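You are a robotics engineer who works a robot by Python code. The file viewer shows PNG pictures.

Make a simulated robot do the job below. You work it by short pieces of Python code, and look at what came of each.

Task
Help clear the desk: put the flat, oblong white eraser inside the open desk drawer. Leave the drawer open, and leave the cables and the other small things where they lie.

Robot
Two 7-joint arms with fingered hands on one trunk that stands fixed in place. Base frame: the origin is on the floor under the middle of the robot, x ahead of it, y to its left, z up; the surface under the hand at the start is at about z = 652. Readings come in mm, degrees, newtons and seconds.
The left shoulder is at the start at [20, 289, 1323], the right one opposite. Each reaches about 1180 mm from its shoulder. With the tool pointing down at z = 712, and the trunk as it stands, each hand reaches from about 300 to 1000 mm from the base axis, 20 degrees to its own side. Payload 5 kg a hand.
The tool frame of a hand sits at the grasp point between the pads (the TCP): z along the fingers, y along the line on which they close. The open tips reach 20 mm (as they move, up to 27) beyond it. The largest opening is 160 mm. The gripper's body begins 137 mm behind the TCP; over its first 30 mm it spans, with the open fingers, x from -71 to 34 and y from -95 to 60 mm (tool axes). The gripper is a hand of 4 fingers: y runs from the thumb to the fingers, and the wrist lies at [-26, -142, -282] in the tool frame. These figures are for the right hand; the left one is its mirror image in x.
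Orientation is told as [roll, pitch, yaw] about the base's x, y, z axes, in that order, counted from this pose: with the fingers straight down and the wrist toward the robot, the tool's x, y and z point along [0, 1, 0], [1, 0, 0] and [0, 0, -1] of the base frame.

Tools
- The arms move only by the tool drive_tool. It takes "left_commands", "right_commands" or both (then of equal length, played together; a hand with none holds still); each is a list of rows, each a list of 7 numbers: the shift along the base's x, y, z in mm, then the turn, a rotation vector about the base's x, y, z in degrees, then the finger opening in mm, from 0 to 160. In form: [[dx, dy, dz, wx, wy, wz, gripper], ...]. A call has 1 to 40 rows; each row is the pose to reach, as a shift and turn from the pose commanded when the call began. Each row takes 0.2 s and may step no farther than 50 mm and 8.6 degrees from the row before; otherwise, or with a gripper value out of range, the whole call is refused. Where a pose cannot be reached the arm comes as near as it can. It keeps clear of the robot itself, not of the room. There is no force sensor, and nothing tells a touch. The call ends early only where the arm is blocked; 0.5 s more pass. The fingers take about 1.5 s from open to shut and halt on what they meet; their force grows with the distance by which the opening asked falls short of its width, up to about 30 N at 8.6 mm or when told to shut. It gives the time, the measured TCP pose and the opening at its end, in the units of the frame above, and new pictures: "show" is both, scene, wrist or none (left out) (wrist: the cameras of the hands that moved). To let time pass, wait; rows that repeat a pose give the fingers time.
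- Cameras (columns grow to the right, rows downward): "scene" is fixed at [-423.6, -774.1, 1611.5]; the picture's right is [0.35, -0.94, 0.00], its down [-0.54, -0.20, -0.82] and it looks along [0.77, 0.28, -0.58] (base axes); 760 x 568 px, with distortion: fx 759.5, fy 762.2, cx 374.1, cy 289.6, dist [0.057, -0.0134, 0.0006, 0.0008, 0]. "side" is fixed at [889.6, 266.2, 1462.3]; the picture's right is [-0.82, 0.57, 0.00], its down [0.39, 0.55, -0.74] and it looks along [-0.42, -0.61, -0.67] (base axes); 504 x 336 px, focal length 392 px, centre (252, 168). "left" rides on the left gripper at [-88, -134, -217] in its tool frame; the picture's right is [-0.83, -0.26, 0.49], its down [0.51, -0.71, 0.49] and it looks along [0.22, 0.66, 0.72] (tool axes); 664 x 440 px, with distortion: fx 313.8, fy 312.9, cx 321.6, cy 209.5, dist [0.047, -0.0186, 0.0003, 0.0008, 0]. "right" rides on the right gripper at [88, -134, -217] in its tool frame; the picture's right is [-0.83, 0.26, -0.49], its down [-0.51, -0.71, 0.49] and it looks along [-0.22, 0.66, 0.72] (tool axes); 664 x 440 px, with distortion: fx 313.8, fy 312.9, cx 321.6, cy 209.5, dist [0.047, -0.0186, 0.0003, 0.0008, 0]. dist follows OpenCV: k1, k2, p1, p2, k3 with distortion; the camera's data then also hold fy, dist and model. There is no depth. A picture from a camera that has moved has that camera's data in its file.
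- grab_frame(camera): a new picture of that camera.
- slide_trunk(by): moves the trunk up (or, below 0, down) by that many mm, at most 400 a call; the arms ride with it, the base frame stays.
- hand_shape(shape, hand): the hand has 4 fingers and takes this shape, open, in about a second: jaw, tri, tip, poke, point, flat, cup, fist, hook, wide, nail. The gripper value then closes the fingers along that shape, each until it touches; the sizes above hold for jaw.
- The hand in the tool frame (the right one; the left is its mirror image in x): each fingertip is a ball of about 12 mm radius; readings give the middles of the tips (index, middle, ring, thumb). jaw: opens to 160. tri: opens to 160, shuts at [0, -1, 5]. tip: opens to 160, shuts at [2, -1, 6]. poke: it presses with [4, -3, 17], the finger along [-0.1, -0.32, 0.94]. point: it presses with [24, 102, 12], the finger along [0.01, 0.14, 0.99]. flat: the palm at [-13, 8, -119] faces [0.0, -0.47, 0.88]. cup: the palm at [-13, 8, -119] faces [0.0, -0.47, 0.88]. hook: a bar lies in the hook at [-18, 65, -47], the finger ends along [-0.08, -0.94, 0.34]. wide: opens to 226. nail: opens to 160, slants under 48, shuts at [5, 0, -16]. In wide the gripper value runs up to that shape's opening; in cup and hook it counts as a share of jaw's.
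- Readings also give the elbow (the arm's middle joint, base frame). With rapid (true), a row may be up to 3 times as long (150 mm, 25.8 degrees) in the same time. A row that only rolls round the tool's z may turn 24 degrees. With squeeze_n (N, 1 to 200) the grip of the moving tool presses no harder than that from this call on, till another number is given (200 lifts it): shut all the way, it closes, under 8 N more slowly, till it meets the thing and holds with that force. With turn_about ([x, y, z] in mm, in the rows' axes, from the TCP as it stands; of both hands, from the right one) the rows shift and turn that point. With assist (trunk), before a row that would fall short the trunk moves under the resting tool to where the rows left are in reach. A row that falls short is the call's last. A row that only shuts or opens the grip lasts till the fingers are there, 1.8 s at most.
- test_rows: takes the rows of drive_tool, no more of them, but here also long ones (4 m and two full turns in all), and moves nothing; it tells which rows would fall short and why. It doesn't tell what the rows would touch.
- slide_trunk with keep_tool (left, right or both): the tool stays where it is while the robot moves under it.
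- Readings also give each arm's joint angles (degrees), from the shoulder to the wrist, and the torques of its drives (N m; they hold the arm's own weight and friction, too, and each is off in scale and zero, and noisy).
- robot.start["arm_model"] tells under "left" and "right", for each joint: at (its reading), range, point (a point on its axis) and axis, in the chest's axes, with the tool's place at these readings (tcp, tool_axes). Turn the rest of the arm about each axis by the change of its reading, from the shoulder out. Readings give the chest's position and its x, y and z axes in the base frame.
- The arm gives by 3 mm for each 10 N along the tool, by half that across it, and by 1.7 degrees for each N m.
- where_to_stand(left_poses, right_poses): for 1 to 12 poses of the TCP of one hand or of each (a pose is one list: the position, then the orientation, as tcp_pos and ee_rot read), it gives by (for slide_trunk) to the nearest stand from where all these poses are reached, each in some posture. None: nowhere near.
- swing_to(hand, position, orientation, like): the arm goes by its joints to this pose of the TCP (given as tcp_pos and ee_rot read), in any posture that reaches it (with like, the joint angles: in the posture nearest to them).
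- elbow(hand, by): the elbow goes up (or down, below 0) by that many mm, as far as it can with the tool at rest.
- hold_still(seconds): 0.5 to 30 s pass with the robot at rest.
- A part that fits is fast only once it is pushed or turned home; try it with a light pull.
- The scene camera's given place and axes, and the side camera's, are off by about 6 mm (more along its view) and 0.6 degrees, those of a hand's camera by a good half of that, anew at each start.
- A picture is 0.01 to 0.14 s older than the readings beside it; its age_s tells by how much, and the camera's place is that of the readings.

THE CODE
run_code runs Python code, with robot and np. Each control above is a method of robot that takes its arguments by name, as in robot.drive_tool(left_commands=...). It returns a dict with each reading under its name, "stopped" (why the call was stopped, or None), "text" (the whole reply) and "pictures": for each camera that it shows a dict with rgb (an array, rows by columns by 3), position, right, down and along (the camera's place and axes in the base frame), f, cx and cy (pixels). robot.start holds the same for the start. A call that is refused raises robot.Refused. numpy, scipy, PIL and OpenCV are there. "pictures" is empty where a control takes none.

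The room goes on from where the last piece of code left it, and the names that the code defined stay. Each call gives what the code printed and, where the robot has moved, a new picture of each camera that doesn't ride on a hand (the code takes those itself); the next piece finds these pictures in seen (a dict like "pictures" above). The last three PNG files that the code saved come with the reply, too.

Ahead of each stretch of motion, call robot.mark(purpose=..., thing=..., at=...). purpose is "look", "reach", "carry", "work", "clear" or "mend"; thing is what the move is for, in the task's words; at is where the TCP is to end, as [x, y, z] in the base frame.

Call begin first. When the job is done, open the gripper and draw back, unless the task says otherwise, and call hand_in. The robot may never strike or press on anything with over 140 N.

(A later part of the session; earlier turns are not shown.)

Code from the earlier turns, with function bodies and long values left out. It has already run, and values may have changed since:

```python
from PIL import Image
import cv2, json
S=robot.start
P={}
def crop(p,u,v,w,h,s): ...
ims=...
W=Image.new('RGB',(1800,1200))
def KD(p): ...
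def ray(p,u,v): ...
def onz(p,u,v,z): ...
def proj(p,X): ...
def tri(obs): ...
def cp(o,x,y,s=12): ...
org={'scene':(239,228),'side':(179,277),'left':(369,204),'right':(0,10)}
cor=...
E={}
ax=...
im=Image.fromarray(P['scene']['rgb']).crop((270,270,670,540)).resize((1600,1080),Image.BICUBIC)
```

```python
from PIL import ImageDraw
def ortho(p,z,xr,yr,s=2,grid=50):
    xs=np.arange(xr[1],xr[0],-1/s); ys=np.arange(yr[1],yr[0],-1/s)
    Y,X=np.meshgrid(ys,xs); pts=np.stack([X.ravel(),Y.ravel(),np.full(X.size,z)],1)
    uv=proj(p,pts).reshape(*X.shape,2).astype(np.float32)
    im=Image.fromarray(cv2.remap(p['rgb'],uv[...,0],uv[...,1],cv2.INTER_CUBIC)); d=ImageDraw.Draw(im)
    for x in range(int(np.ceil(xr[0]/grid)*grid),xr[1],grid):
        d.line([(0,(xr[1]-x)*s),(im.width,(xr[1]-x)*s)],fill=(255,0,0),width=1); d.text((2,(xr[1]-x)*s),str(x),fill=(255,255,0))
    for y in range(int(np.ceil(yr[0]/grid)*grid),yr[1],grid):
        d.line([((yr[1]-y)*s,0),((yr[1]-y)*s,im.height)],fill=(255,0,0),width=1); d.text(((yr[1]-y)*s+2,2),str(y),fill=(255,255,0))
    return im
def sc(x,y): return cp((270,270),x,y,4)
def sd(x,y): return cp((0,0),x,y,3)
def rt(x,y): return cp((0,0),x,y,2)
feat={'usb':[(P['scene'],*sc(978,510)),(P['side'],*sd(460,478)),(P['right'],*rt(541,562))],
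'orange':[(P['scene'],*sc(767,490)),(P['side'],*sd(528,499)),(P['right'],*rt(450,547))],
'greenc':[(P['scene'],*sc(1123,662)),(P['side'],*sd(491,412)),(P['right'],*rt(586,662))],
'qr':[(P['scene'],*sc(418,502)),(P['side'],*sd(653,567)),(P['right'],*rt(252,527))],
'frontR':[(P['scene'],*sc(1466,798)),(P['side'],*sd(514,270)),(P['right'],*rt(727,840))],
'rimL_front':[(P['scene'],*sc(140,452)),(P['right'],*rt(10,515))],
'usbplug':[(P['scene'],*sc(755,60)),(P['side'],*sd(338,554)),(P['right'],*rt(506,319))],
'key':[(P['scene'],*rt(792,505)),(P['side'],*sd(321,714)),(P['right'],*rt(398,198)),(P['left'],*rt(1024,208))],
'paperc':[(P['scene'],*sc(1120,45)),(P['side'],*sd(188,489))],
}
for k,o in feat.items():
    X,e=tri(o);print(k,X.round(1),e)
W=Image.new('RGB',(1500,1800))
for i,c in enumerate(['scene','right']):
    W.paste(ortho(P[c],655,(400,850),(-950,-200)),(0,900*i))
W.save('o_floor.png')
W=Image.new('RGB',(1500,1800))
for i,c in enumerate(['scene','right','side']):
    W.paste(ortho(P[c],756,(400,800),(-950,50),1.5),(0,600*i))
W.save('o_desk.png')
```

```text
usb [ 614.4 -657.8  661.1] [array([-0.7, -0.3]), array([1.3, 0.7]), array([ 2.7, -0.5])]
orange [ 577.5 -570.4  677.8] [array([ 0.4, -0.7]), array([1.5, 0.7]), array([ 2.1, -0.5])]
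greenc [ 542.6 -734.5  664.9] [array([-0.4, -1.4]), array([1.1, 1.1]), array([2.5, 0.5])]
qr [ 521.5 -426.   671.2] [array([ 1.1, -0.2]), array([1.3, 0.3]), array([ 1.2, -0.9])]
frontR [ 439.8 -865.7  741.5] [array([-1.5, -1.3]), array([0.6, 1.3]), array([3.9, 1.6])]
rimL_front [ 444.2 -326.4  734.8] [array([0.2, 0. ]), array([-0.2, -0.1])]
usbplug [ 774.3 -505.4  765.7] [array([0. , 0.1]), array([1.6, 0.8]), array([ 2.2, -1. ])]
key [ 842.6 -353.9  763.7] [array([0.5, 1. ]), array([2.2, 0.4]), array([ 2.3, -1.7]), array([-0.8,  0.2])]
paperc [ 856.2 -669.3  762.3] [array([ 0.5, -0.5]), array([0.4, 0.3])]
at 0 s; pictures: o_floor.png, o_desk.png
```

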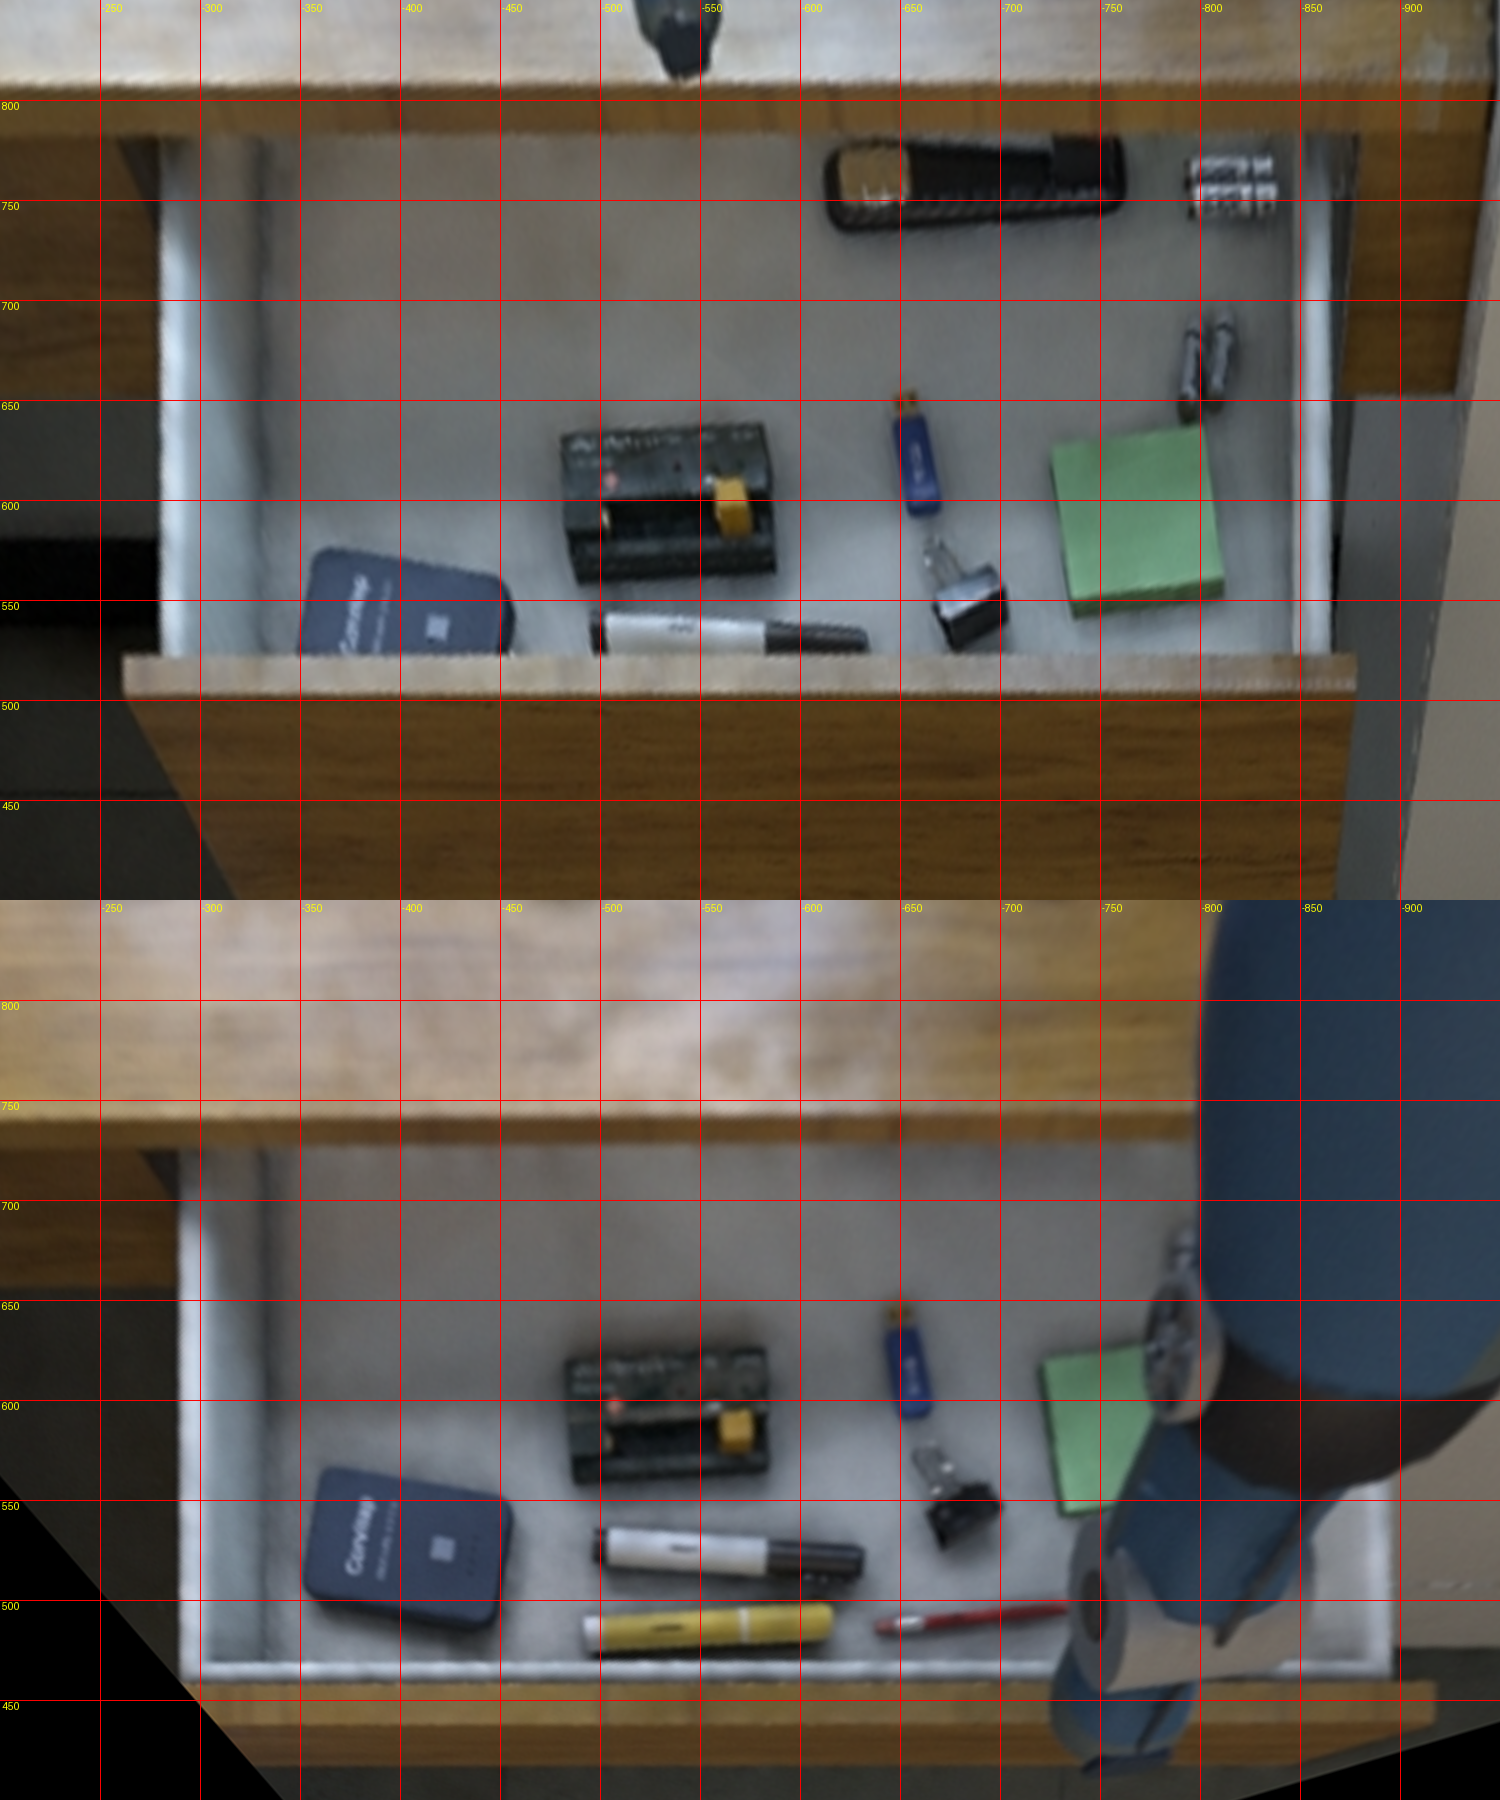

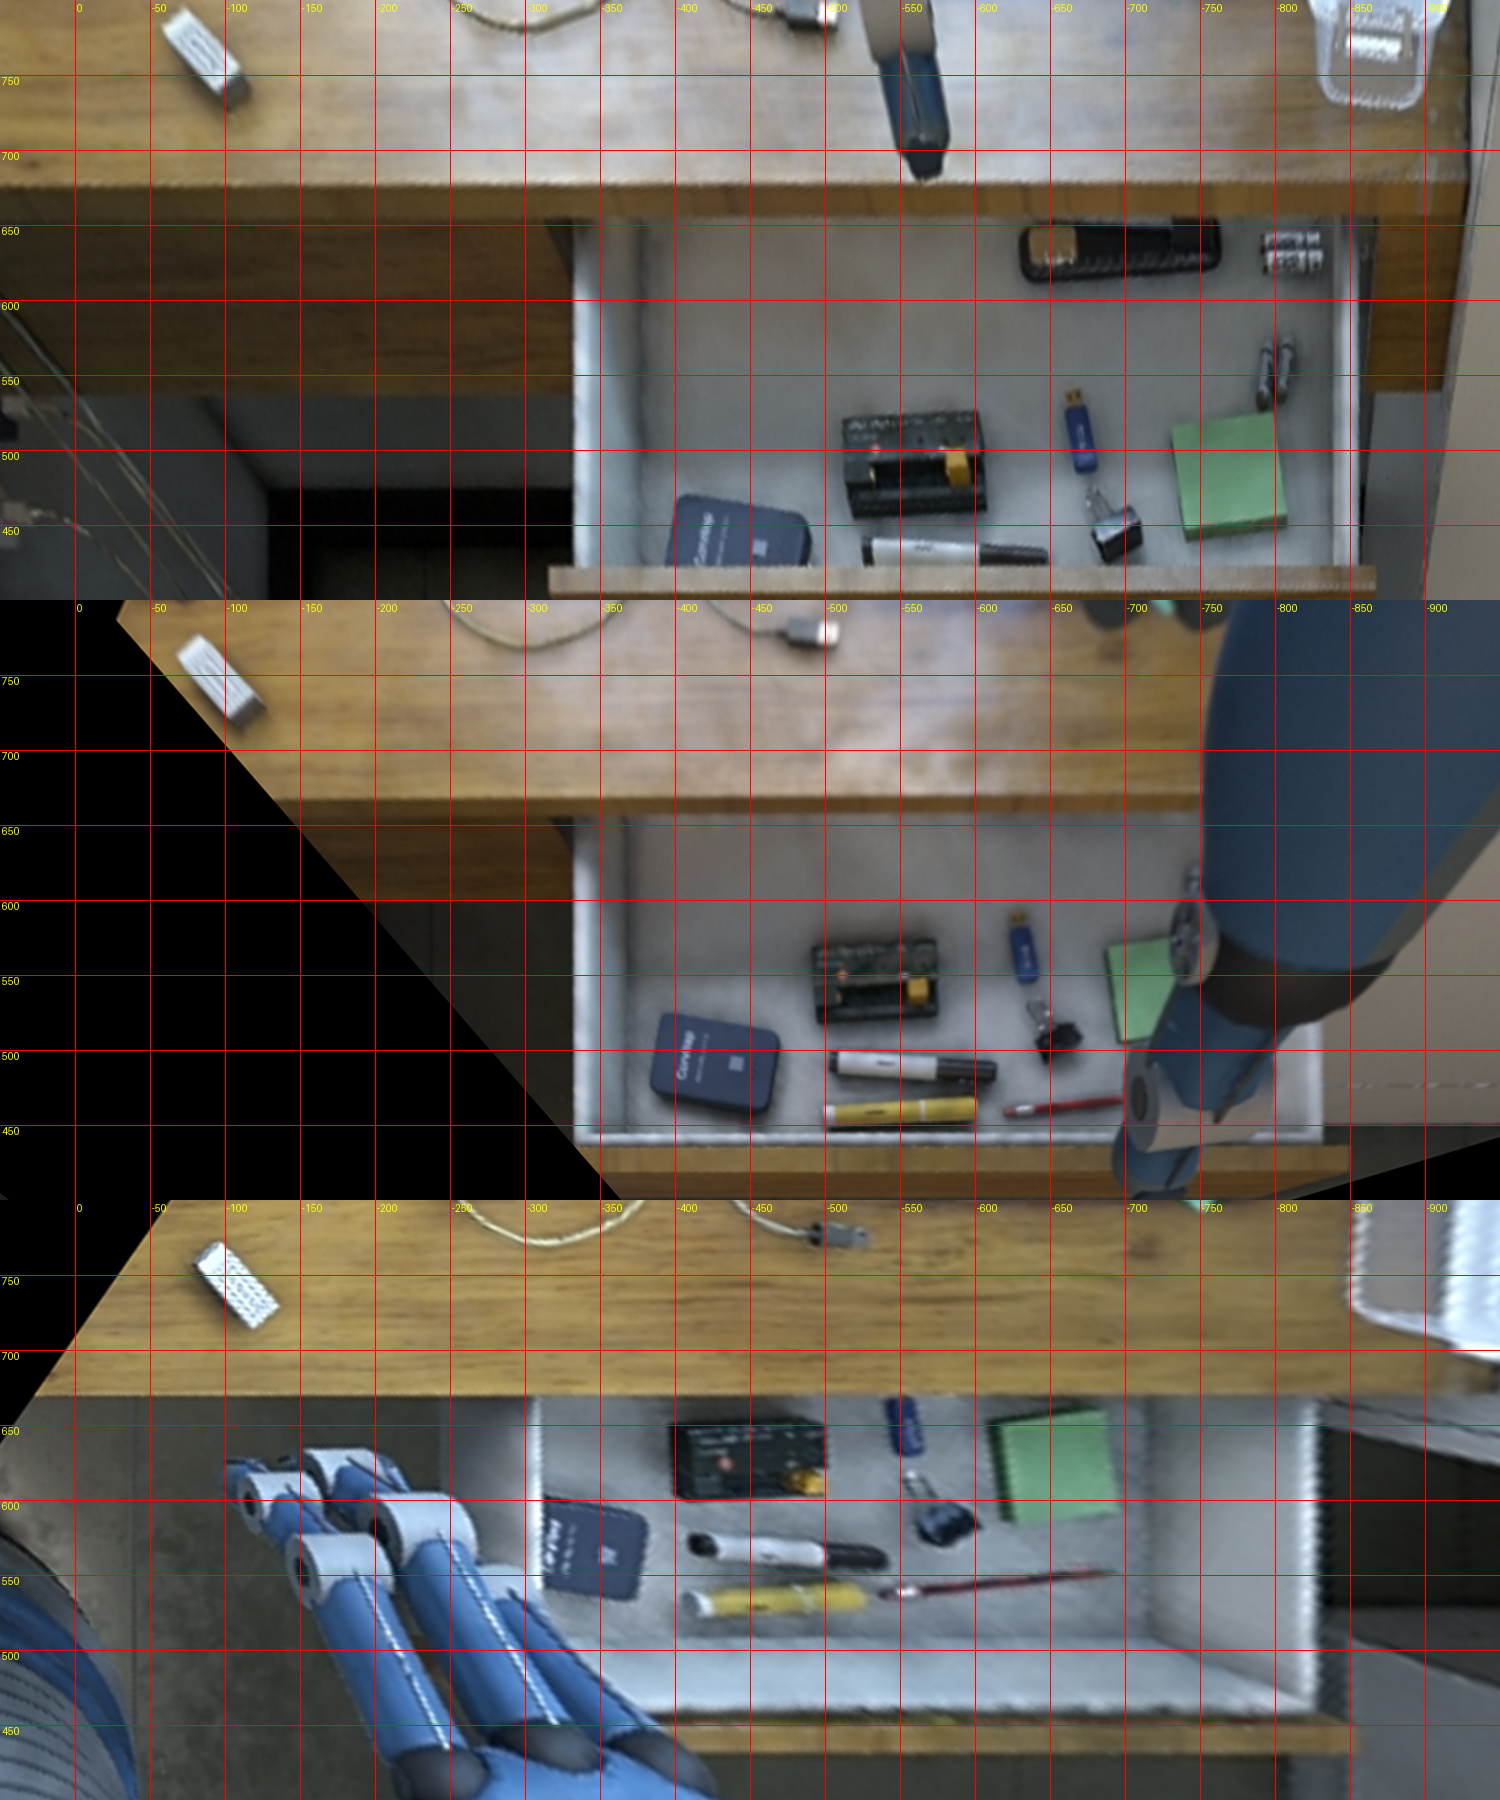

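```python
from scipy.spatial.transform import Rotation as Rot
print(json.dumps(S['arm_model'],default=lambda a:np.array(a).tolist()))
def row(h,pos,yaw,g=40,base=None):
    b=S if base is None else base
    return list(np.array(pos,float)-np.array(b[h+'_tcp_pos']))+[0,0,yaw,g]
for h in ['right','left']:
    for yaws in [(-48,-48),(-48,-80),(-48,0)]:
        rows=[row(h,[744,-99,850],yaws[0]),row(h,[744,-99,758],yaws[0]),row(h,[744,-99,830],yaws[0]),row(h,[605,-415,830],yaws[1]),row(h,[605,-415,655],yaws[1])]
        r=robot.test_rows(**{h+'_commands':rows})
        print(h,yaws,r['text'])
```

```text
{"left": {"at": [132.03, -5.51, 39.24, 114.37, 68.43, 42.04, -52.59], "range": [[-66.0, 170.0], [-23.0, 147.0], [-147.0, 147.0], [2.0, 144.0], [-164.0, 164.0], [-115.0, 115.0], [-172.0, 172.0]], "point": [[11.7, 213.0, 0.2], [11.7, 293.8, 0.0], [110.3, 281.3, 90.0], [357.0, 230.1, 279.1], [404.3, 147.2, 181.4], [441.2, -3.5, -52.5], [474.8, -3.8, -96.0]], "axis": [[0.0, -1.0, 0.0036], [-0.6742, 0.0027, 0.7385], [-0.7351, 0.0936, -0.6715], [0.4814, 0.7694, -0.4198], [-0.1314, 0.5369, 0.8334], [0.6289, -0.6047, 0.4888], [-0.6108, 0.0048, 0.7918]], "slides": [false, false, false, false, false, false, false], "tcp": [586.8, -31.6, -332.6], "tool_axes": [[0.0001, 1.0, -0.006], [0.9999, 0.0, 0.0113], [0.0113, -0.006, -0.9999]]}, "right": {"at": [150.51, 20.34, -47.12, 125.07, -78.66, 36.21, 37.58], "range": [[-66.0, 170.0], [-23.0, 147.0], [-147.0, 147.0], [2.0, 144.0], [-164.0, 164.0], [-115.0, 115.0], [-172.0, 172.0]], "point": [[11.7, -203.5, 1.7], [11.7, -284.3, 2.0], [72.9, -330.5, 112.1], [232.1, -462.3, 349.8], [270.6, -534.1, 240.2], [305.1, -636.9, -18.8], [338.7, -637.1, -62.3]], "axis": [[0.0, -1.0, 0.0036], [0.8735, -0.0018, -0.4868], [0.4564, -0.3447, 0.8203], [0.7553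, 0.6375, -0.1524], [0.1227, -0.366, -0.9225], [0.4828, -0.7901, 0.3777], [0.6113, -0.0048, -0.7914]], "slides": [false, false, false, false, false, false, false], "tcp": [450.8, -612.2, -299.2], "tool_axes": [[-0.0001, 1.0, -0.0062], [0.9999, 0.0001, 0.0119], [0.0119, -0.0062, -0.9999]]}}
right (-48, -48) right hand would fall short: row 1, 2, 3, 4 (row 1: the arm would meet the other arm; short by 97.0 mm and 7.0 degrees; another posture of the arm reaches the last pose; with assist the robot looks for a place from which the rows are in reach)
right fingertips at the last pose, as now bent (base frame): [[671.0, -474.0, 652.0], [650.0, -495.0, 651.0], [629.0, -515.0, 657.0], [540.0, -345.0, 654.0]]
right (-48, -80) right hand would fall short: row 1, 2, 3, 4 (row 1: the arm would meet the other arm; short by 97.0 mm and 7.0 degrees; another posture of the arm reaches the last pose; with assist the robot looks for a place from which the rows are in reach)
right fingertips at the last pose, as now bent (base frame): [[629.0, -502.0, 652.0], [600.0, -508.0, 651.0], [571.0, -514.0, 657.0], [586.0, -322.0, 654.0]]
right (-48, 0) right hand would fall short: row 1, 2, 3, 4 (row 1: the arm would meet the other arm; short by 97.0 mm and 7.0 degrees; another posture of the arm reaches the last pose; with assist the robot looks for a place from which the rows are in reach)
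right fingertips at the last pose, as now bent (base frame): [[693.0, -403.0, 652.0], [694.0, -433.0, 651.0], [695.0, -462.0, 657.0], [509.0, -414.0, 654.0]]
left (-48, -48) left hand would fall short: row 5 (row 5: joint 2 at its end (1 is at the shoulder); short by 100.0 mm and 0.0 degrees; the last pose is in reach with the trunk moved by -200.0 mm; with assist the robot looks for a place from which the rows are in reach)
left fingertips at the last pose, as now bent (base frame): [[656.0, -490.0, 650.0], [679.0, -471.0, 649.0], [702.0, -452.0, 655.0], [541.0, -346.0, 652.0]]
left (-48, -80) left hand would fall short: row 4, 5 (row 4: joint 2 at its end (1 is at the shoulder); short by 6.0 mm and 1.0 degrees; the last pose is in reach with the trunk moved by -200.0 mm; with assist the robot looks for a place from which the rows are in reach)
left fingertips at the last pose, as now bent (base frame): [[609.0, -507.0, 650.0], [638.0, -503.0, 649.0], [667.0, -498.0, 655.0], [588.0, -324.0, 652.0]]
left (-48, 0) left hand would fall short: row 4, 5 (row 4: joint 2 at its end (1 is at the shoulder); short by 57.0 mm and 8.0 degrees; no clear posture reaches the last pose from here; with assist the robot looks for a place from which the rows are in reach)
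left fingertips at the last pose, as now bent (base frame): [[695.0, -426.0, 650.0], [696.0, -396.0, 649.0], [697.0, -367.0, 655.0], [511.0, -415.0, 652.0]]
at 0 s; pictures: scene, side
```

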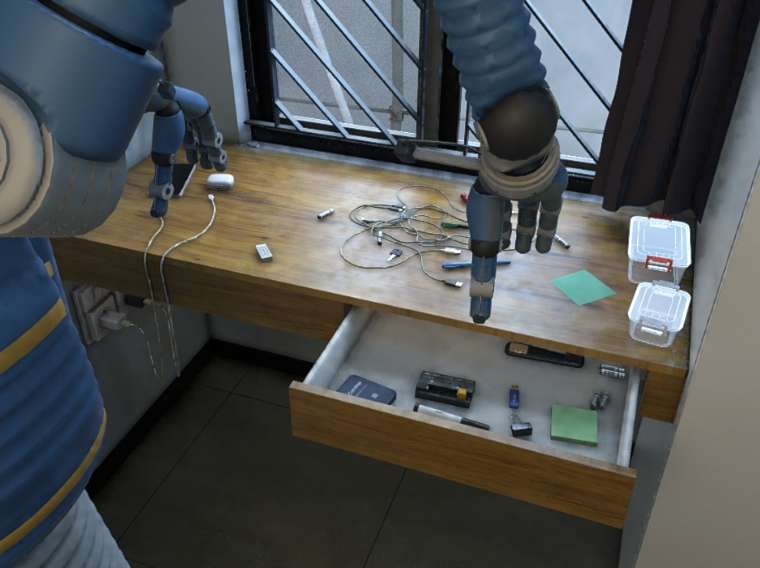

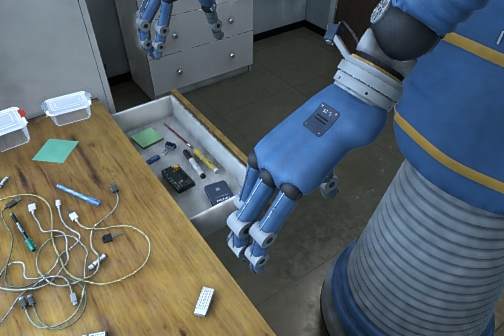

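```python
for L in [[599,200,982],[560,280,1000],[560,330,1000]]:
  for yaws in [(-48,-48),(-48,-70),(-48,-90)]:
    h='right'
    rows=[row(h,[680,-300,900],-30),row(h,[744,-99,850],yaws[0]),row(h,[744,-99,758],yaws[0]),row(h,[744,-99,830],yaws[0]),row(h,[605,-415,830],yaws[1]),row(h,[605,-415,655],yaws[1])]
    lr=[row('left',L,0,160)]*len(rows)
    r=robot.test_rows(right_commands=rows,left_commands=lr)
    print(L,yaws,r['text'].split('\n')[0:2])
print(r.keys())
```

```text
[599, 200, 982] (-48, -48) ['every row is in reach', 'left fingertips at the last pose, as now bent (base frame): [[689.0, 189.0, 977.0], [690.0, 219.0, 976.0], [691.0, 248.0, 982.0], [505.0, 200.0, 979.0]]']
[599, 200, 982] (-48, -70) ['every row is in reach', 'left fingertips at the last pose, as now bent (base frame): [[689.0, 189.0, 977.0], [690.0, 219.0, 976.0], [691.0, 248.0, 982.0], [505.0, 200.0, 979.0]]']
[599, 200, 982] (-48, -90) ['every row is in reach', 'left fingertips at the last pose, as now bent (base frame): [[689.0, 189.0, 977.0], [690.0, 219.0, 976.0], [691.0, 248.0, 982.0], [505.0, 200.0, 979.0]]']
[560, 280, 1000] (-48, -48) ['every row is in reach', 'left fingertips at the last pose, as now bent (base frame): [[650.0, 269.0, 995.0], [651.0, 299.0, 994.0], [652.0, 328.0, 1000.0], [466.0, 280.0, 997.0]]']
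[560, 280, 1000] (-48, -70) ['every row is in reach', 'left fingertips at the last pose, as now bent (base frame): [[650.0, 269.0, 995.0], [651.0, 299.0, 994.0], [652.0, 328.0, 1000.0], [466.0, 280.0, 997.0]]']
[560, 280, 1000] (-48, -90) ['every row is in reach', 'left fingertips at the last pose, as now bent (base frame): [[650.0, 269.0, 995.0], [651.0, 299.0, 994.0], [652.0, 328.0, 1000.0], [466.0, 280.0, 997.0]]']
[560, 330, 1000] (-48, -48) ['every row is in reach', 'left fingertips at the last pose, as now bent (base frame): [[650.0, 319.0, 995.0], [651.0, 349.0, 994.0], [652.0, 378.0, 1000.0], [466.0, 330.0, 997.0]]']
[560, 330, 1000] (-48, -70) ['every row is in reach', 'left fingertips at the last pose, as now bent (base frame): [[650.0, 319.0, 995.0], [651.0, 349.0, 994.0], [652.0, 378.0, 1000.0], [466.0, 330.0, 997.0]]']
[560, 330, 1000] (-48, -90) ['every row is in reach', 'left fingertips at the last pose, as now bent (base frame): [[650.0, 319.0, 995.0], [651.0, 349.0, 994.0], [652.0, 378.0, 1000.0], [466.0, 330.0, 997.0]]']
dict_keys(['stopped', 'text', 'every row is in reach', 'left fingertips at the last pose, as now bent (base frame)', 'right fingertips at the last pose, as now bent (base frame)', 'pictures'])
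at 0 s; pictures: scene, side
```

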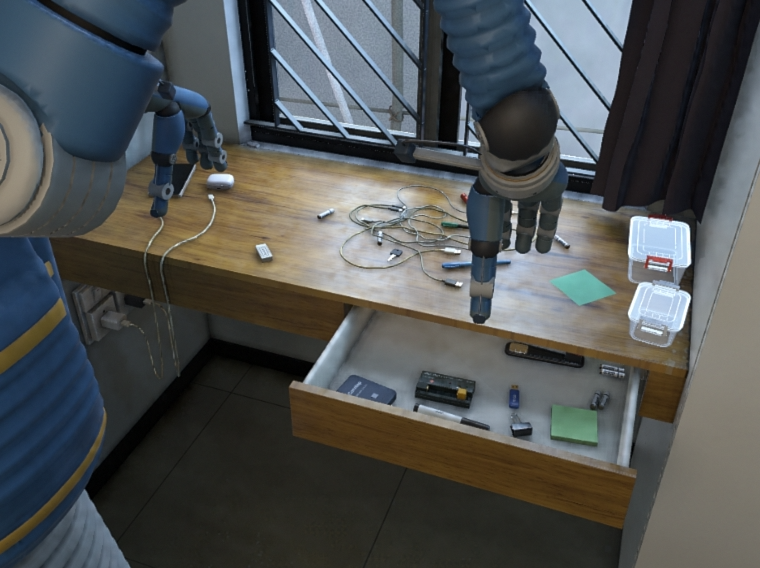

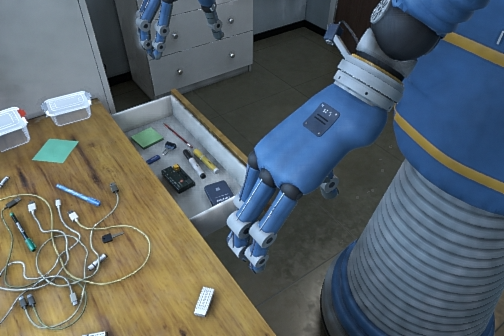

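```python
print('desk left front corner',onz(P['left'],*rt(328,803),757), onz(P['left'],*rt(340,605),757))
print('scene desk left edge',onz(P['scene'],*rt(255,350),757),onz(P['scene'],*rt(300,315),757))
print('floor corner',onz(P['scene'],*rt(425,708),0),onz(P['scene'],*rt(190,1010),0))
print('earbud',onz(P['scene'],220,182,770))
for L in [[599,120,982],[560,150,1000],[599,160,982],[520,150,982],[520,200,982]]:
    h='right'
    rows=[row(h,[680,-300,900],-30),row(h,[744,-99,850],-48),row(h,[744,-99,758],-48),row(h,[744,-99,830],-48),row(h,[605,-415,830],-70),row(h,[605,-415,655],-70)]
    lr=[row('left',L,0,160)]*len(rows)
    r=robot.test_rows(right_commands=rows,left_commands=lr)
    print(L,r['text'].split('\n')[0:1])
```

```text
desk left front corner [670.235427   404.02632108 757.        ] [865.49651792 406.59317646 757.        ]
scene desk left edge [961.17300057 387.99444754 757.        ] [1065.08757338  393.07553149  757.        ]
floor corner [1194.4523572   392.06452242    0.        ] [556.90623771 366.882218     0.        ]
earbud [985.9881701  142.09370836 770.        ]
[599, 120, 982] ['every row is in reach']
[560, 150, 1000] ['every row is in reach']
[599, 160, 982] ['every row is in reach']
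[520, 150, 982] ['every row is in reach']
[520, 200, 982] ['every row is in reach']
at 0 s; pictures: scene, side
```

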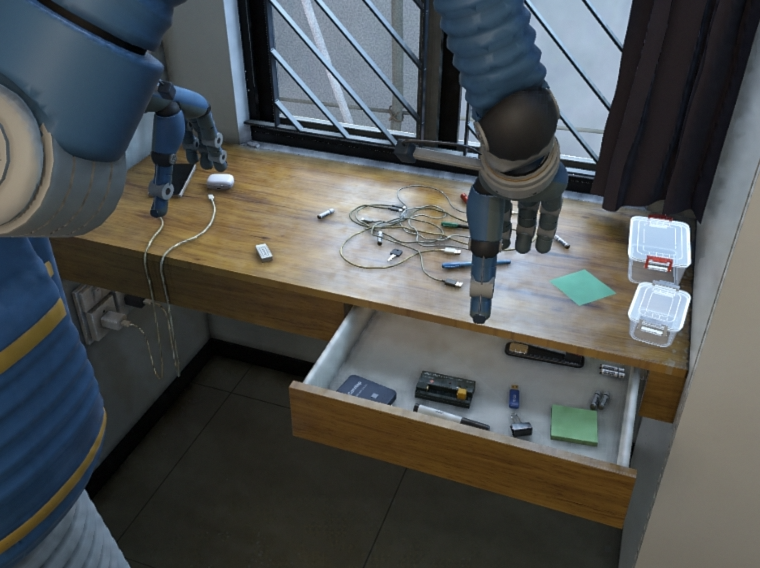

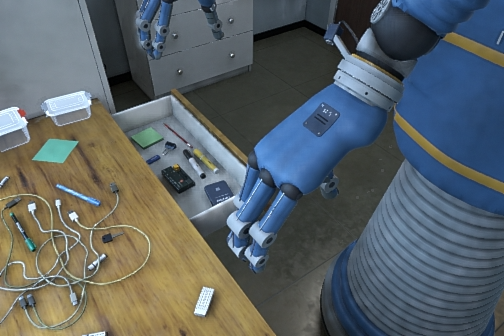

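```python
AM=S['arm_model']
def fk(h,q,st=S):
    m=AM[h]; pts=np.array(m['point'],float); ax=np.array(m['axis'],float); ax/=np.linalg.norm(ax,axis=1)[:,None]
    dq=np.radians(np.array(q)-m['at']); R=np.eye(3); t=np.zeros(3); J=[];A=[]
    for i in range(7):
        p=R@pts[i]+t; a=R@ax[i]; J.append(p);A.append(a)
        Ri=Rot.from_rotvec(a*dq[i]).as_matrix(); R=Ri@R; t=Ri@(t-p)+p
    C=np.array(st['chest axes']).T; c=np.array(st['chest position'])
    return C@(R@np.array(m['tcp'])+t)+c, C@R@np.array(m['tool_axes']).T, np.array(J)@C.T+c, np.array(A)@C.T
def ikpath(h,q,dp,yaw,n=60):
    q=np.array(q,float); p0,R0,_,_=fk(h,q); out=[]
    for s in np.linspace(0,1,n)[1:]:
        pt=p0+s*np.array(dp); Rt=Rot.from_euler('z',s*yaw,degrees=True).as_matrix()@R0
        for it in range(3):
            p,R,J,A=fk(h,q)
            Jm=np.vstack([np.cross(A,p-J).T,A.T*300]); e=np.r_[pt-p,300*Rot.from_matrix(Rt@R.T).as_rotvec()]
            q+=np.degrees(np.linalg.pinv(Jm)@e)
        out.append(fk(h,q)[2])
    return q,np.array(out)
print(fk('left',S['left_joint angles'])[0],fk('left',S['left_joint angles'])[2].round(0))
for L in [[520,150,1000],[540,130,982],[500,120,982],[599,120,982]]:
    q,o=ikpath('left',S['left_joint angles'],np.array(L)-S['left_tcp_pos'],0); print(L,q.round(0),'elbow',o[-1,3].round(0),'wrist',o[-1,5].round(0))
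q,o=ikpath('right',S['right_joint angles'],np.array([744,-99,800])-S['right_tcp_pos'],-48); print(q.round(0),o[::10,3].round(0),o[-1].round(0))
```

```text
[592.96675013 -35.34719567 985.52891949] [[  20.  208. 1323.]
 [  20.  289. 1323.]
 [ 120.  276. 1413.]
 [ 368.  224. 1600.]
 [ 414.  141. 1502.]
 [ 449.   -8. 1267.]
 [ 483.   -8. 1223.]]
[520, 150, 1000] [140.  16.  28. 139.  47.  45. -45.] elbow [ 324.  393. 1637.] wrist [ 370.  179. 1285.]
[540, 130, 982] [136.  13.  30. 135.  47.  45. -44.] elbow [ 347.  370. 1620.] wrist [ 390.  159. 1267.]
[500, 120, 982] [137.  11.  32. 140.  46.  49. -40.] elbow [ 346.  358. 1624.] wrist [ 350.  149. 1267.]
[599, 120, 982] [135.  11.  29. 126.  51.  40. -51.] elbow [ 356.  357. 1612.] wrist [ 449.  149. 1267.]
[101. -53. -38.  80.  22. -24.  73.] [[ 248. -464. 1668.]
 [ 321. -374. 1645.]
 [ 368. -257. 1605.]
 [ 373. -144. 1559.]
 [ 352.  -46. 1501.]
 [ 319.   30. 1420.]] [[  20. -209. 1323.]
 [  20. -290. 1323.]
 [ 100. -182. 1339.]
 [ 306.   55. 1350.]
 [ 418.   55. 1272.]
 [ 621.   -6. 1088.]
 [ 643.  -31. 1044.]]
at 0 s; pictures: none, as the robot has not moved
```

```python
for roll in [0,10]:
  for yaw in [-48,-60,-75,-90]:
    r=robot.where_to_stand(left_poses=[[744,-99,830,roll,0,-48],[744,-99,758,roll,0,-48],[600,-420,800,roll,0,yaw],[600,-420,654,roll,0,yaw]])
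    print(roll,yaw,r['text'])
R0=np.array([[0,1,0],[1,0,0],[0,0,-1.]]).T
def Rtool(rpy): return Rot.from_euler('xyz',rpy,degrees=True).as_matrix()@R0
def ony(p,u,v,y):
    o,d=ray(p,u,v); return o+d*(y-o[1])/d[1]
T=np.array(S['left_tcp_pos'])
for n,px,tx in [('idx kn',(758,478),-11),('mid kn',(803,533),19),('ring kn',(875,573),48),('mid pip',(716,672),19),('ring pip',(787,703),48),('mid dip',(712,742),19),('ring dip',(768,772),48),('ring tip',(770,800),48)]:
    print(n,(R0.T@(ony(P['side'],*sd(*px),T[1]+tx)-T)).round(0))
```

```text
0 -48 by: -300.0
0 -60 by: -300.0
0 -75 by: -300.0
0 -90 by: None
10 -48 by: None
10 -60 by: -300.0
10 -75 by: -300.0
10 -90 by: -300.0
idx kn [ -11.   70. -145.]
mid kn [  19.   68. -134.]
ring kn [  48.   51. -125.]
mid pip [ 19. 114. -74.]
ring pip [ 48.  96. -70.]
mid dip [ 19. 117. -26.]
ring dip [ 48. 106. -26.]
ring tip [ 48. 104.  -3.]
at 0 s; pictures: scene, side
```

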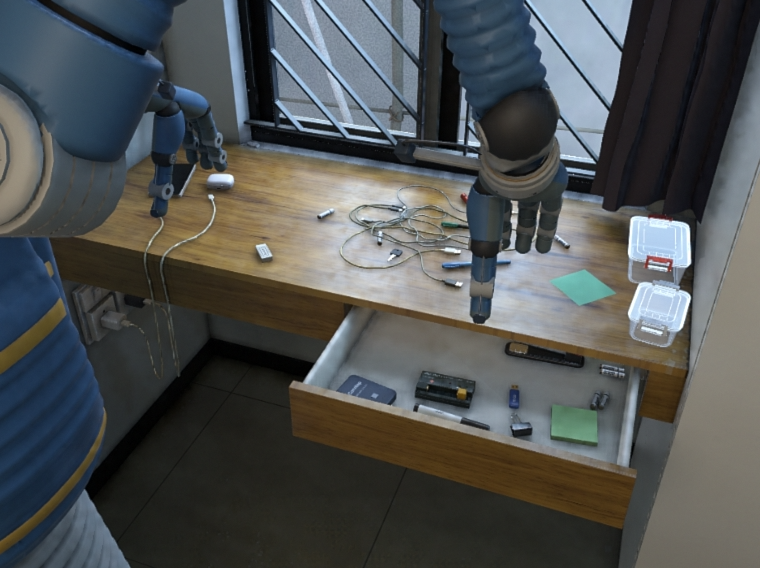

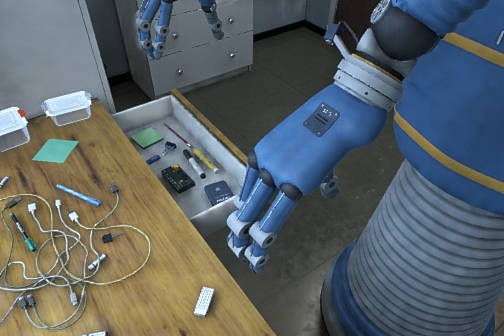

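```python
for L,yw in [([480,70,950],0),([470,80,930],0),([480,110,950],15),([470,130,950],25),([450,60,900],0),([460,100,900],10)]:
    q,o=ikpath('left',S['left_joint angles'],np.array(L)-S['left_tcp_pos'],yw)
    h='right'
    rows=[row(h,[680,-300,900],-30),row(h,[744,-99,850],-48),row(h,[744,-99,758],-48),row(h,[744,-99,830],-48),row(h,[610,-415,830],-70),row(h,[610,-415,655],-70)]
    lr=[row('left',L,yw,160)]*len(rows)
    r=robot.test_rows(right_commands=rows,left_commands=lr)
    print(L,yw,q.round(0),'elbow',o[-1,3].round(0),'wrist',o[-1,5].round(0),r['text'].split('\n')[0])
```

```text
[480, 70, 950] 0 [131.   3.  36. 138.  47.  54. -33.] elbow [ 376.  294. 1597.] wrist [ 330.   99. 1235.] every row is in reach
[470, 80, 930] 0 [128.   3.  35. 139.  43.  57. -30.] elbow [ 390.  296. 1578.] wrist [ 320.  109. 1215.] every row is in reach
[480, 110, 950] 15 [132.   2.  35. 138.  56.  57. -25.] elbow [ 371.  285. 1603.] wrist [ 328.  101. 1235.] every row is in reach
[470, 130, 950] 25 [133.   1.  36. 139.  63.  59. -19.] elbow [ 368.  273. 1606.] wrist [ 322.   96. 1235.] every row is in reach
[450, 60, 900] 0 [124.  -1.  36. 139.  42.  61. -25.] elbow [ 408.  258. 1547.] wrist [ 300.   89. 1185.] every row is in reach
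[460, 100, 900] 10 [124.   0.  34. 139.  46.  62. -20.] elbow [ 407.  271. 1550.] wrist [ 308.  104. 1185.] every row is in reach
at 0 s; pictures: scene, side
```

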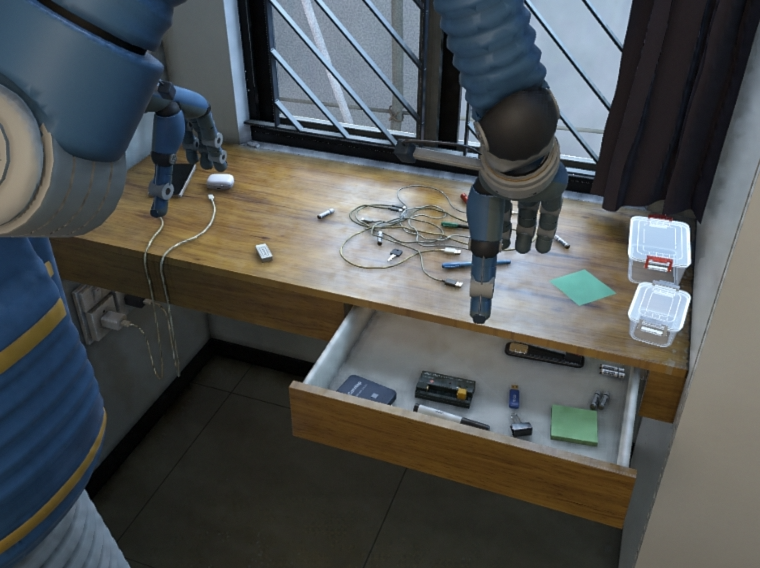

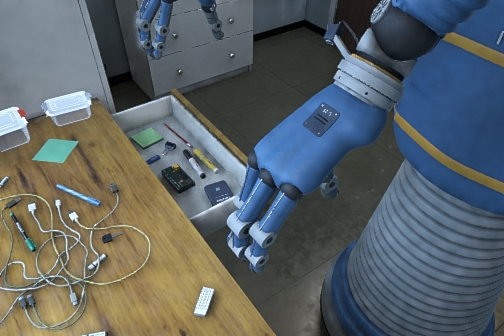

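```python
def ease(n):
    t=np.arange(1,n+1)/n; return 0.5*t+0.5*(1-np.cos(np.pi*t))/2
cmd={'right':[np.array(S['right_tcp_pos'],float),0.],'left':[np.array(S['left_tcp_pos'],float),0.]}
def show(r):
    for k,v in r.items():
        if k not in('text','pictures'): print(k,v)
robot.mark(purpose='reach',thing='white eraser',at=[741,-102,805])
r=robot.hand_shape(shape='nail',hand='right'); print(r['right_fingertips'],r['right_finger_gap'],r['right_tcp_pos'])
n=18; s=ease(n); tgt=np.array([741,-102,805.]); d=tgt-cmd['right'][0]
rr=[[d[0]*u,d[1]*u,d[2]*u**1.5,0,0,-48*u,160+(38-160)*min(1,u*1.3)] for u in s]
dl=np.array([470,80,920.])-cmd['left'][0]; sl=np.r_[ease(9),np.ones(n-9)]
ll=[[*(dl*u),0,0,0,160] for u in sl]
print(np.linalg.norm(np.diff(np.array(rr)[:,:3],axis=0),axis=1).max())
t=robot.test_rows(right_commands=rr,left_commands=ll); print(t['text'])
if 'every row is in reach' in t['text']:
    r=robot.drive_tool(right_commands=rr,left_commands=ll,show='both'); show(r)
    cmd['right']=[tgt,-48.]; cmd['left'][0]=cmd['left'][0]+dl
    P1=r['pictures']; R1=r
    for c in ['left','right']: Image.fromarray(P1[c]['rgb']).resize((1328,880),Image.LANCZOS).save(c+'1.png')
```

```text
[[0.2, 90.9, 4.0], [-16.3, -6.0, -66.0], [-44.1, -11.1, -83.7], [0.4, -93.1, 3.7]] 151.7 [463.9, -620.0, 1012.5]
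44.77022471383257
every row is in reach
left fingertips at the last pose, as now bent (base frame): [[560.0, 69.0, 915.0], [561.0, 99.0, 914.0], [562.0, 128.0, 920.0], [376.0, 80.0, 917.0]]
right fingertips at the last pose, as now bent (base frame): [[799.0, -169.0, 803.0], [723.0, -108.0, 874.0], [698.0, -123.0, 892.0], [676.0, -32.0, 804.0]]
stopped None
time_s 6.6
left_tcp_pos [468.5, 80.1, 920.4]
left_ee_rot [0.0, 0.0, 0.0]
left_finger_gap 159.7
left_shape jaw
left_fingertips [[-11.1, 91.0, 4.7], [18.6, 92.1, 5.0], [47.7, 92.8, 0.3], [0.7, -93.2, 3.5]]
left_joint angles [127.2, 2.6, 34.9, 138.9, 42.8, 57.5, -29.2]
left_joint torques [36.93, 1.37, 10.17, -1.51, -0.86, 3.95, 0.22]
left_elbow [395.1, 291.2, 1574.0]
right_tcp_pos [739.2, -101.5, 808.2]
right_ee_rot [-0.1, 0.0, -48.0]
right_finger_gap 38.5
right_shape nail
right_fingertips [[4.2, 32.4, -14.9], [-16.6, -5.7, -73.6], [-45.0, -10.9, -87.3], [2.8, -33.2, -16.6]]
right_joint angles [108.8, -12.2, 22.1, 82.1, 94.2, 50.0, -42.5]
right_joint torques [48.66, 5.72, 4.85, -12.0, -1.84, 2.56, 0.24]
right_elbow [443.0, -181.9, 1432.5]
left joints allow a turn about the tool's z of [180.0, -80.0]
right joints allow a turn about the tool's z of [70.0, -170.0]
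trunk travel left (down, up) [-325.0, 365.0]
chest position [9.9, 1.6, 1320.9]
chest axes [[1.0, 0.0, -0.0076], [0.0, 1.0, -0.0005], [0.0076, 0.0005, 1.0]]
at 7 s; pictures: scene, side, left1.png, right1.png
```

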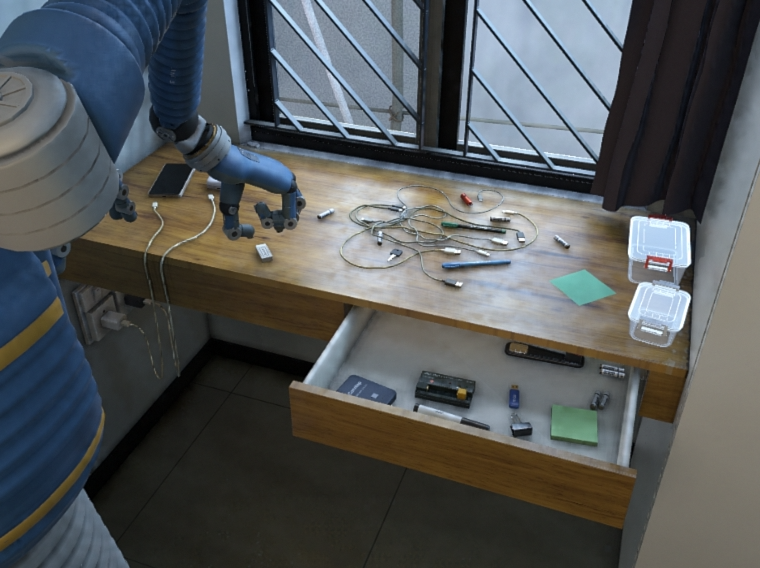

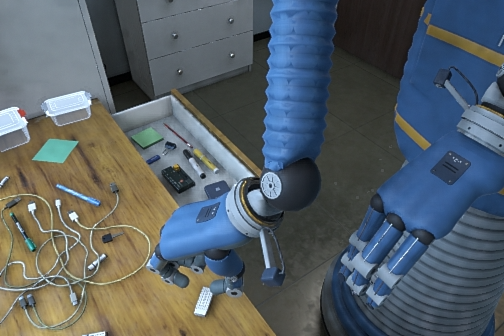

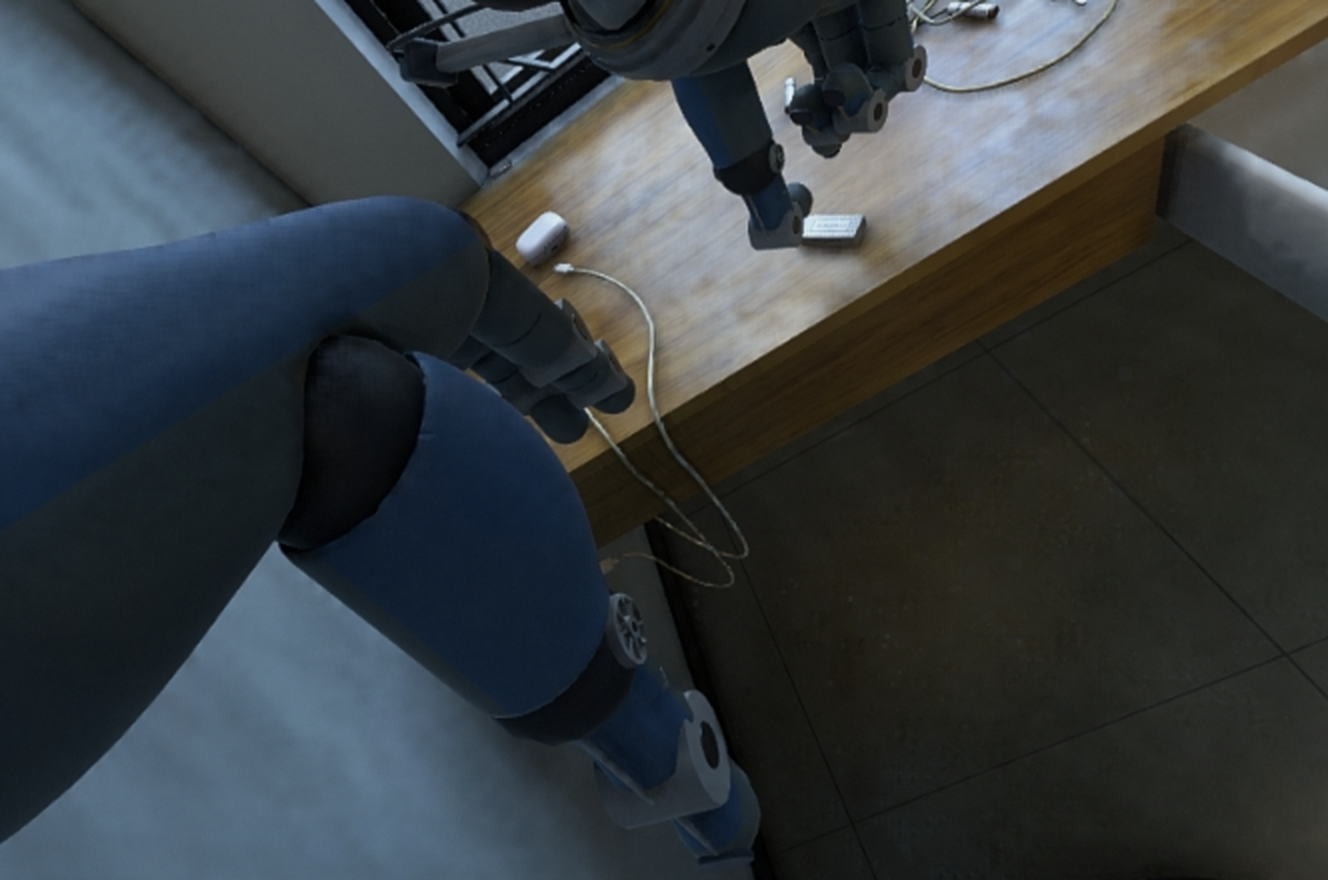

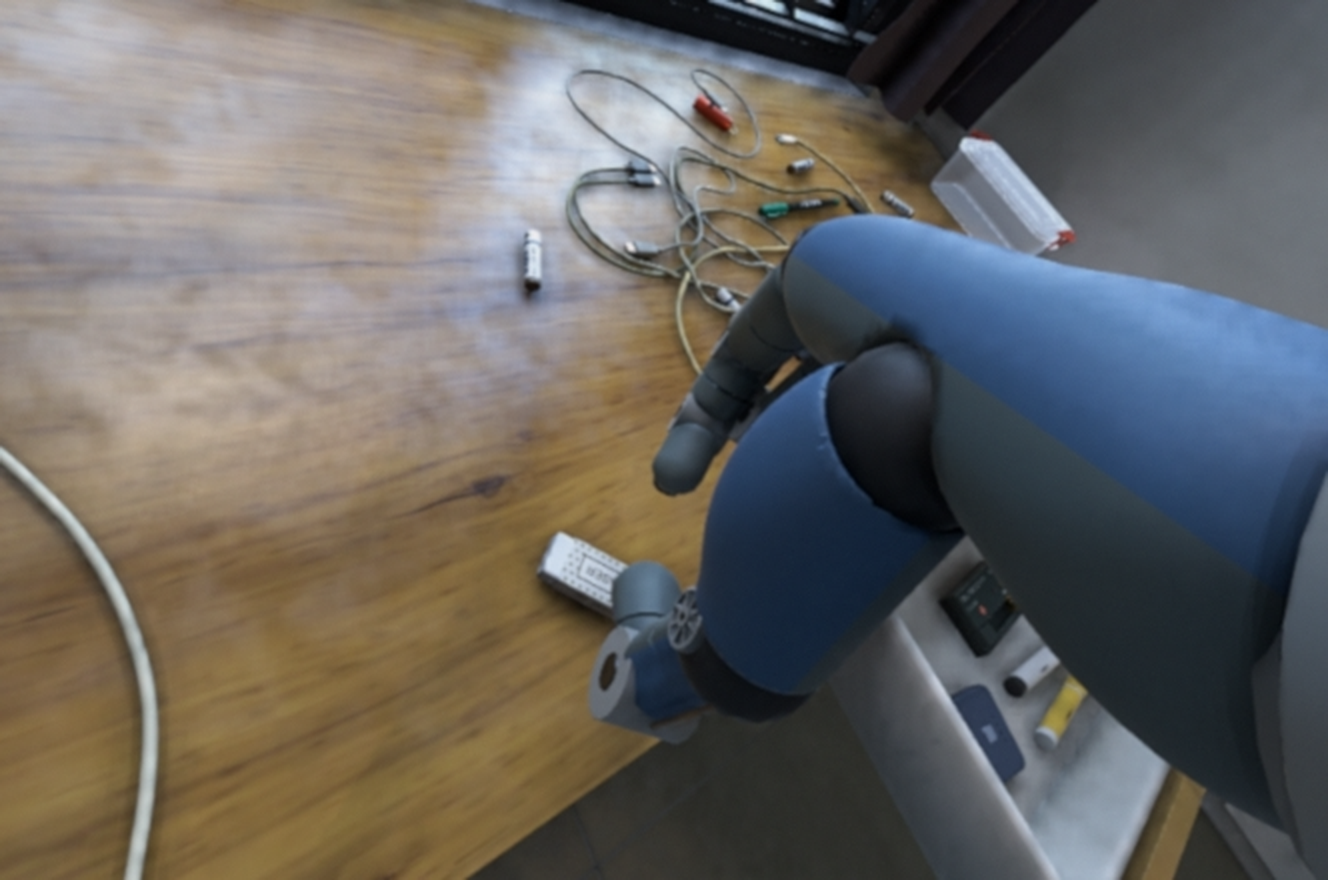

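```python
for c in ['scene','side']: P1[c]=robot.grab_frame(camera=c)['pictures'][c]
def tips(r,h='right'):
    Rm=Rtool(r[h+'_ee_rot']); return np.array(r[h+'_fingertips'])@Rm.T+np.array(r[h+'_tcp_pos'])
print(tips(R1).round(1))
def crop2(p,box,s,pts=None):
    im=Image.fromarray(p['rgb']).crop(box).resize(((box[2]-box[0])*s,(box[3]-box[1])*s),Image.BICUBIC)
    if pts is not None:
        d=ImageDraw.Draw(im)
        for u,v in proj(p,pts):
            x=(u-box[0]+.5)*s;y=(v-box[1]+.5)*s; d.ellipse([x-3,y-3,x+3,y+3],fill=(255,0,0))
    return im
pts=np.vstack([tips(R1),list(E.values())])
W=Image.new('RGB',(1800,1800))
W.paste(crop2(P1['scene'],(215,175,315,275),9,pts),(0,0))
W.paste(crop2(P1['side'],(145,230,245,330),9,pts),(900,0))
W.paste(crop2(P1['left'],(365,35,465,135),9,pts),(0,900))
W.paste(crop2(P1['right'],(240,200,390,350),6,pts),(900,900))
W.save('h1.png')
```

```text
[[ 764.  -122.8  823.1]
 [ 723.1 -108.3  881.8]
 [ 698.6 -123.4  895.6]
 [ 719.1  -74.9  824.8]]
at 7 s; pictures: h1.png
```

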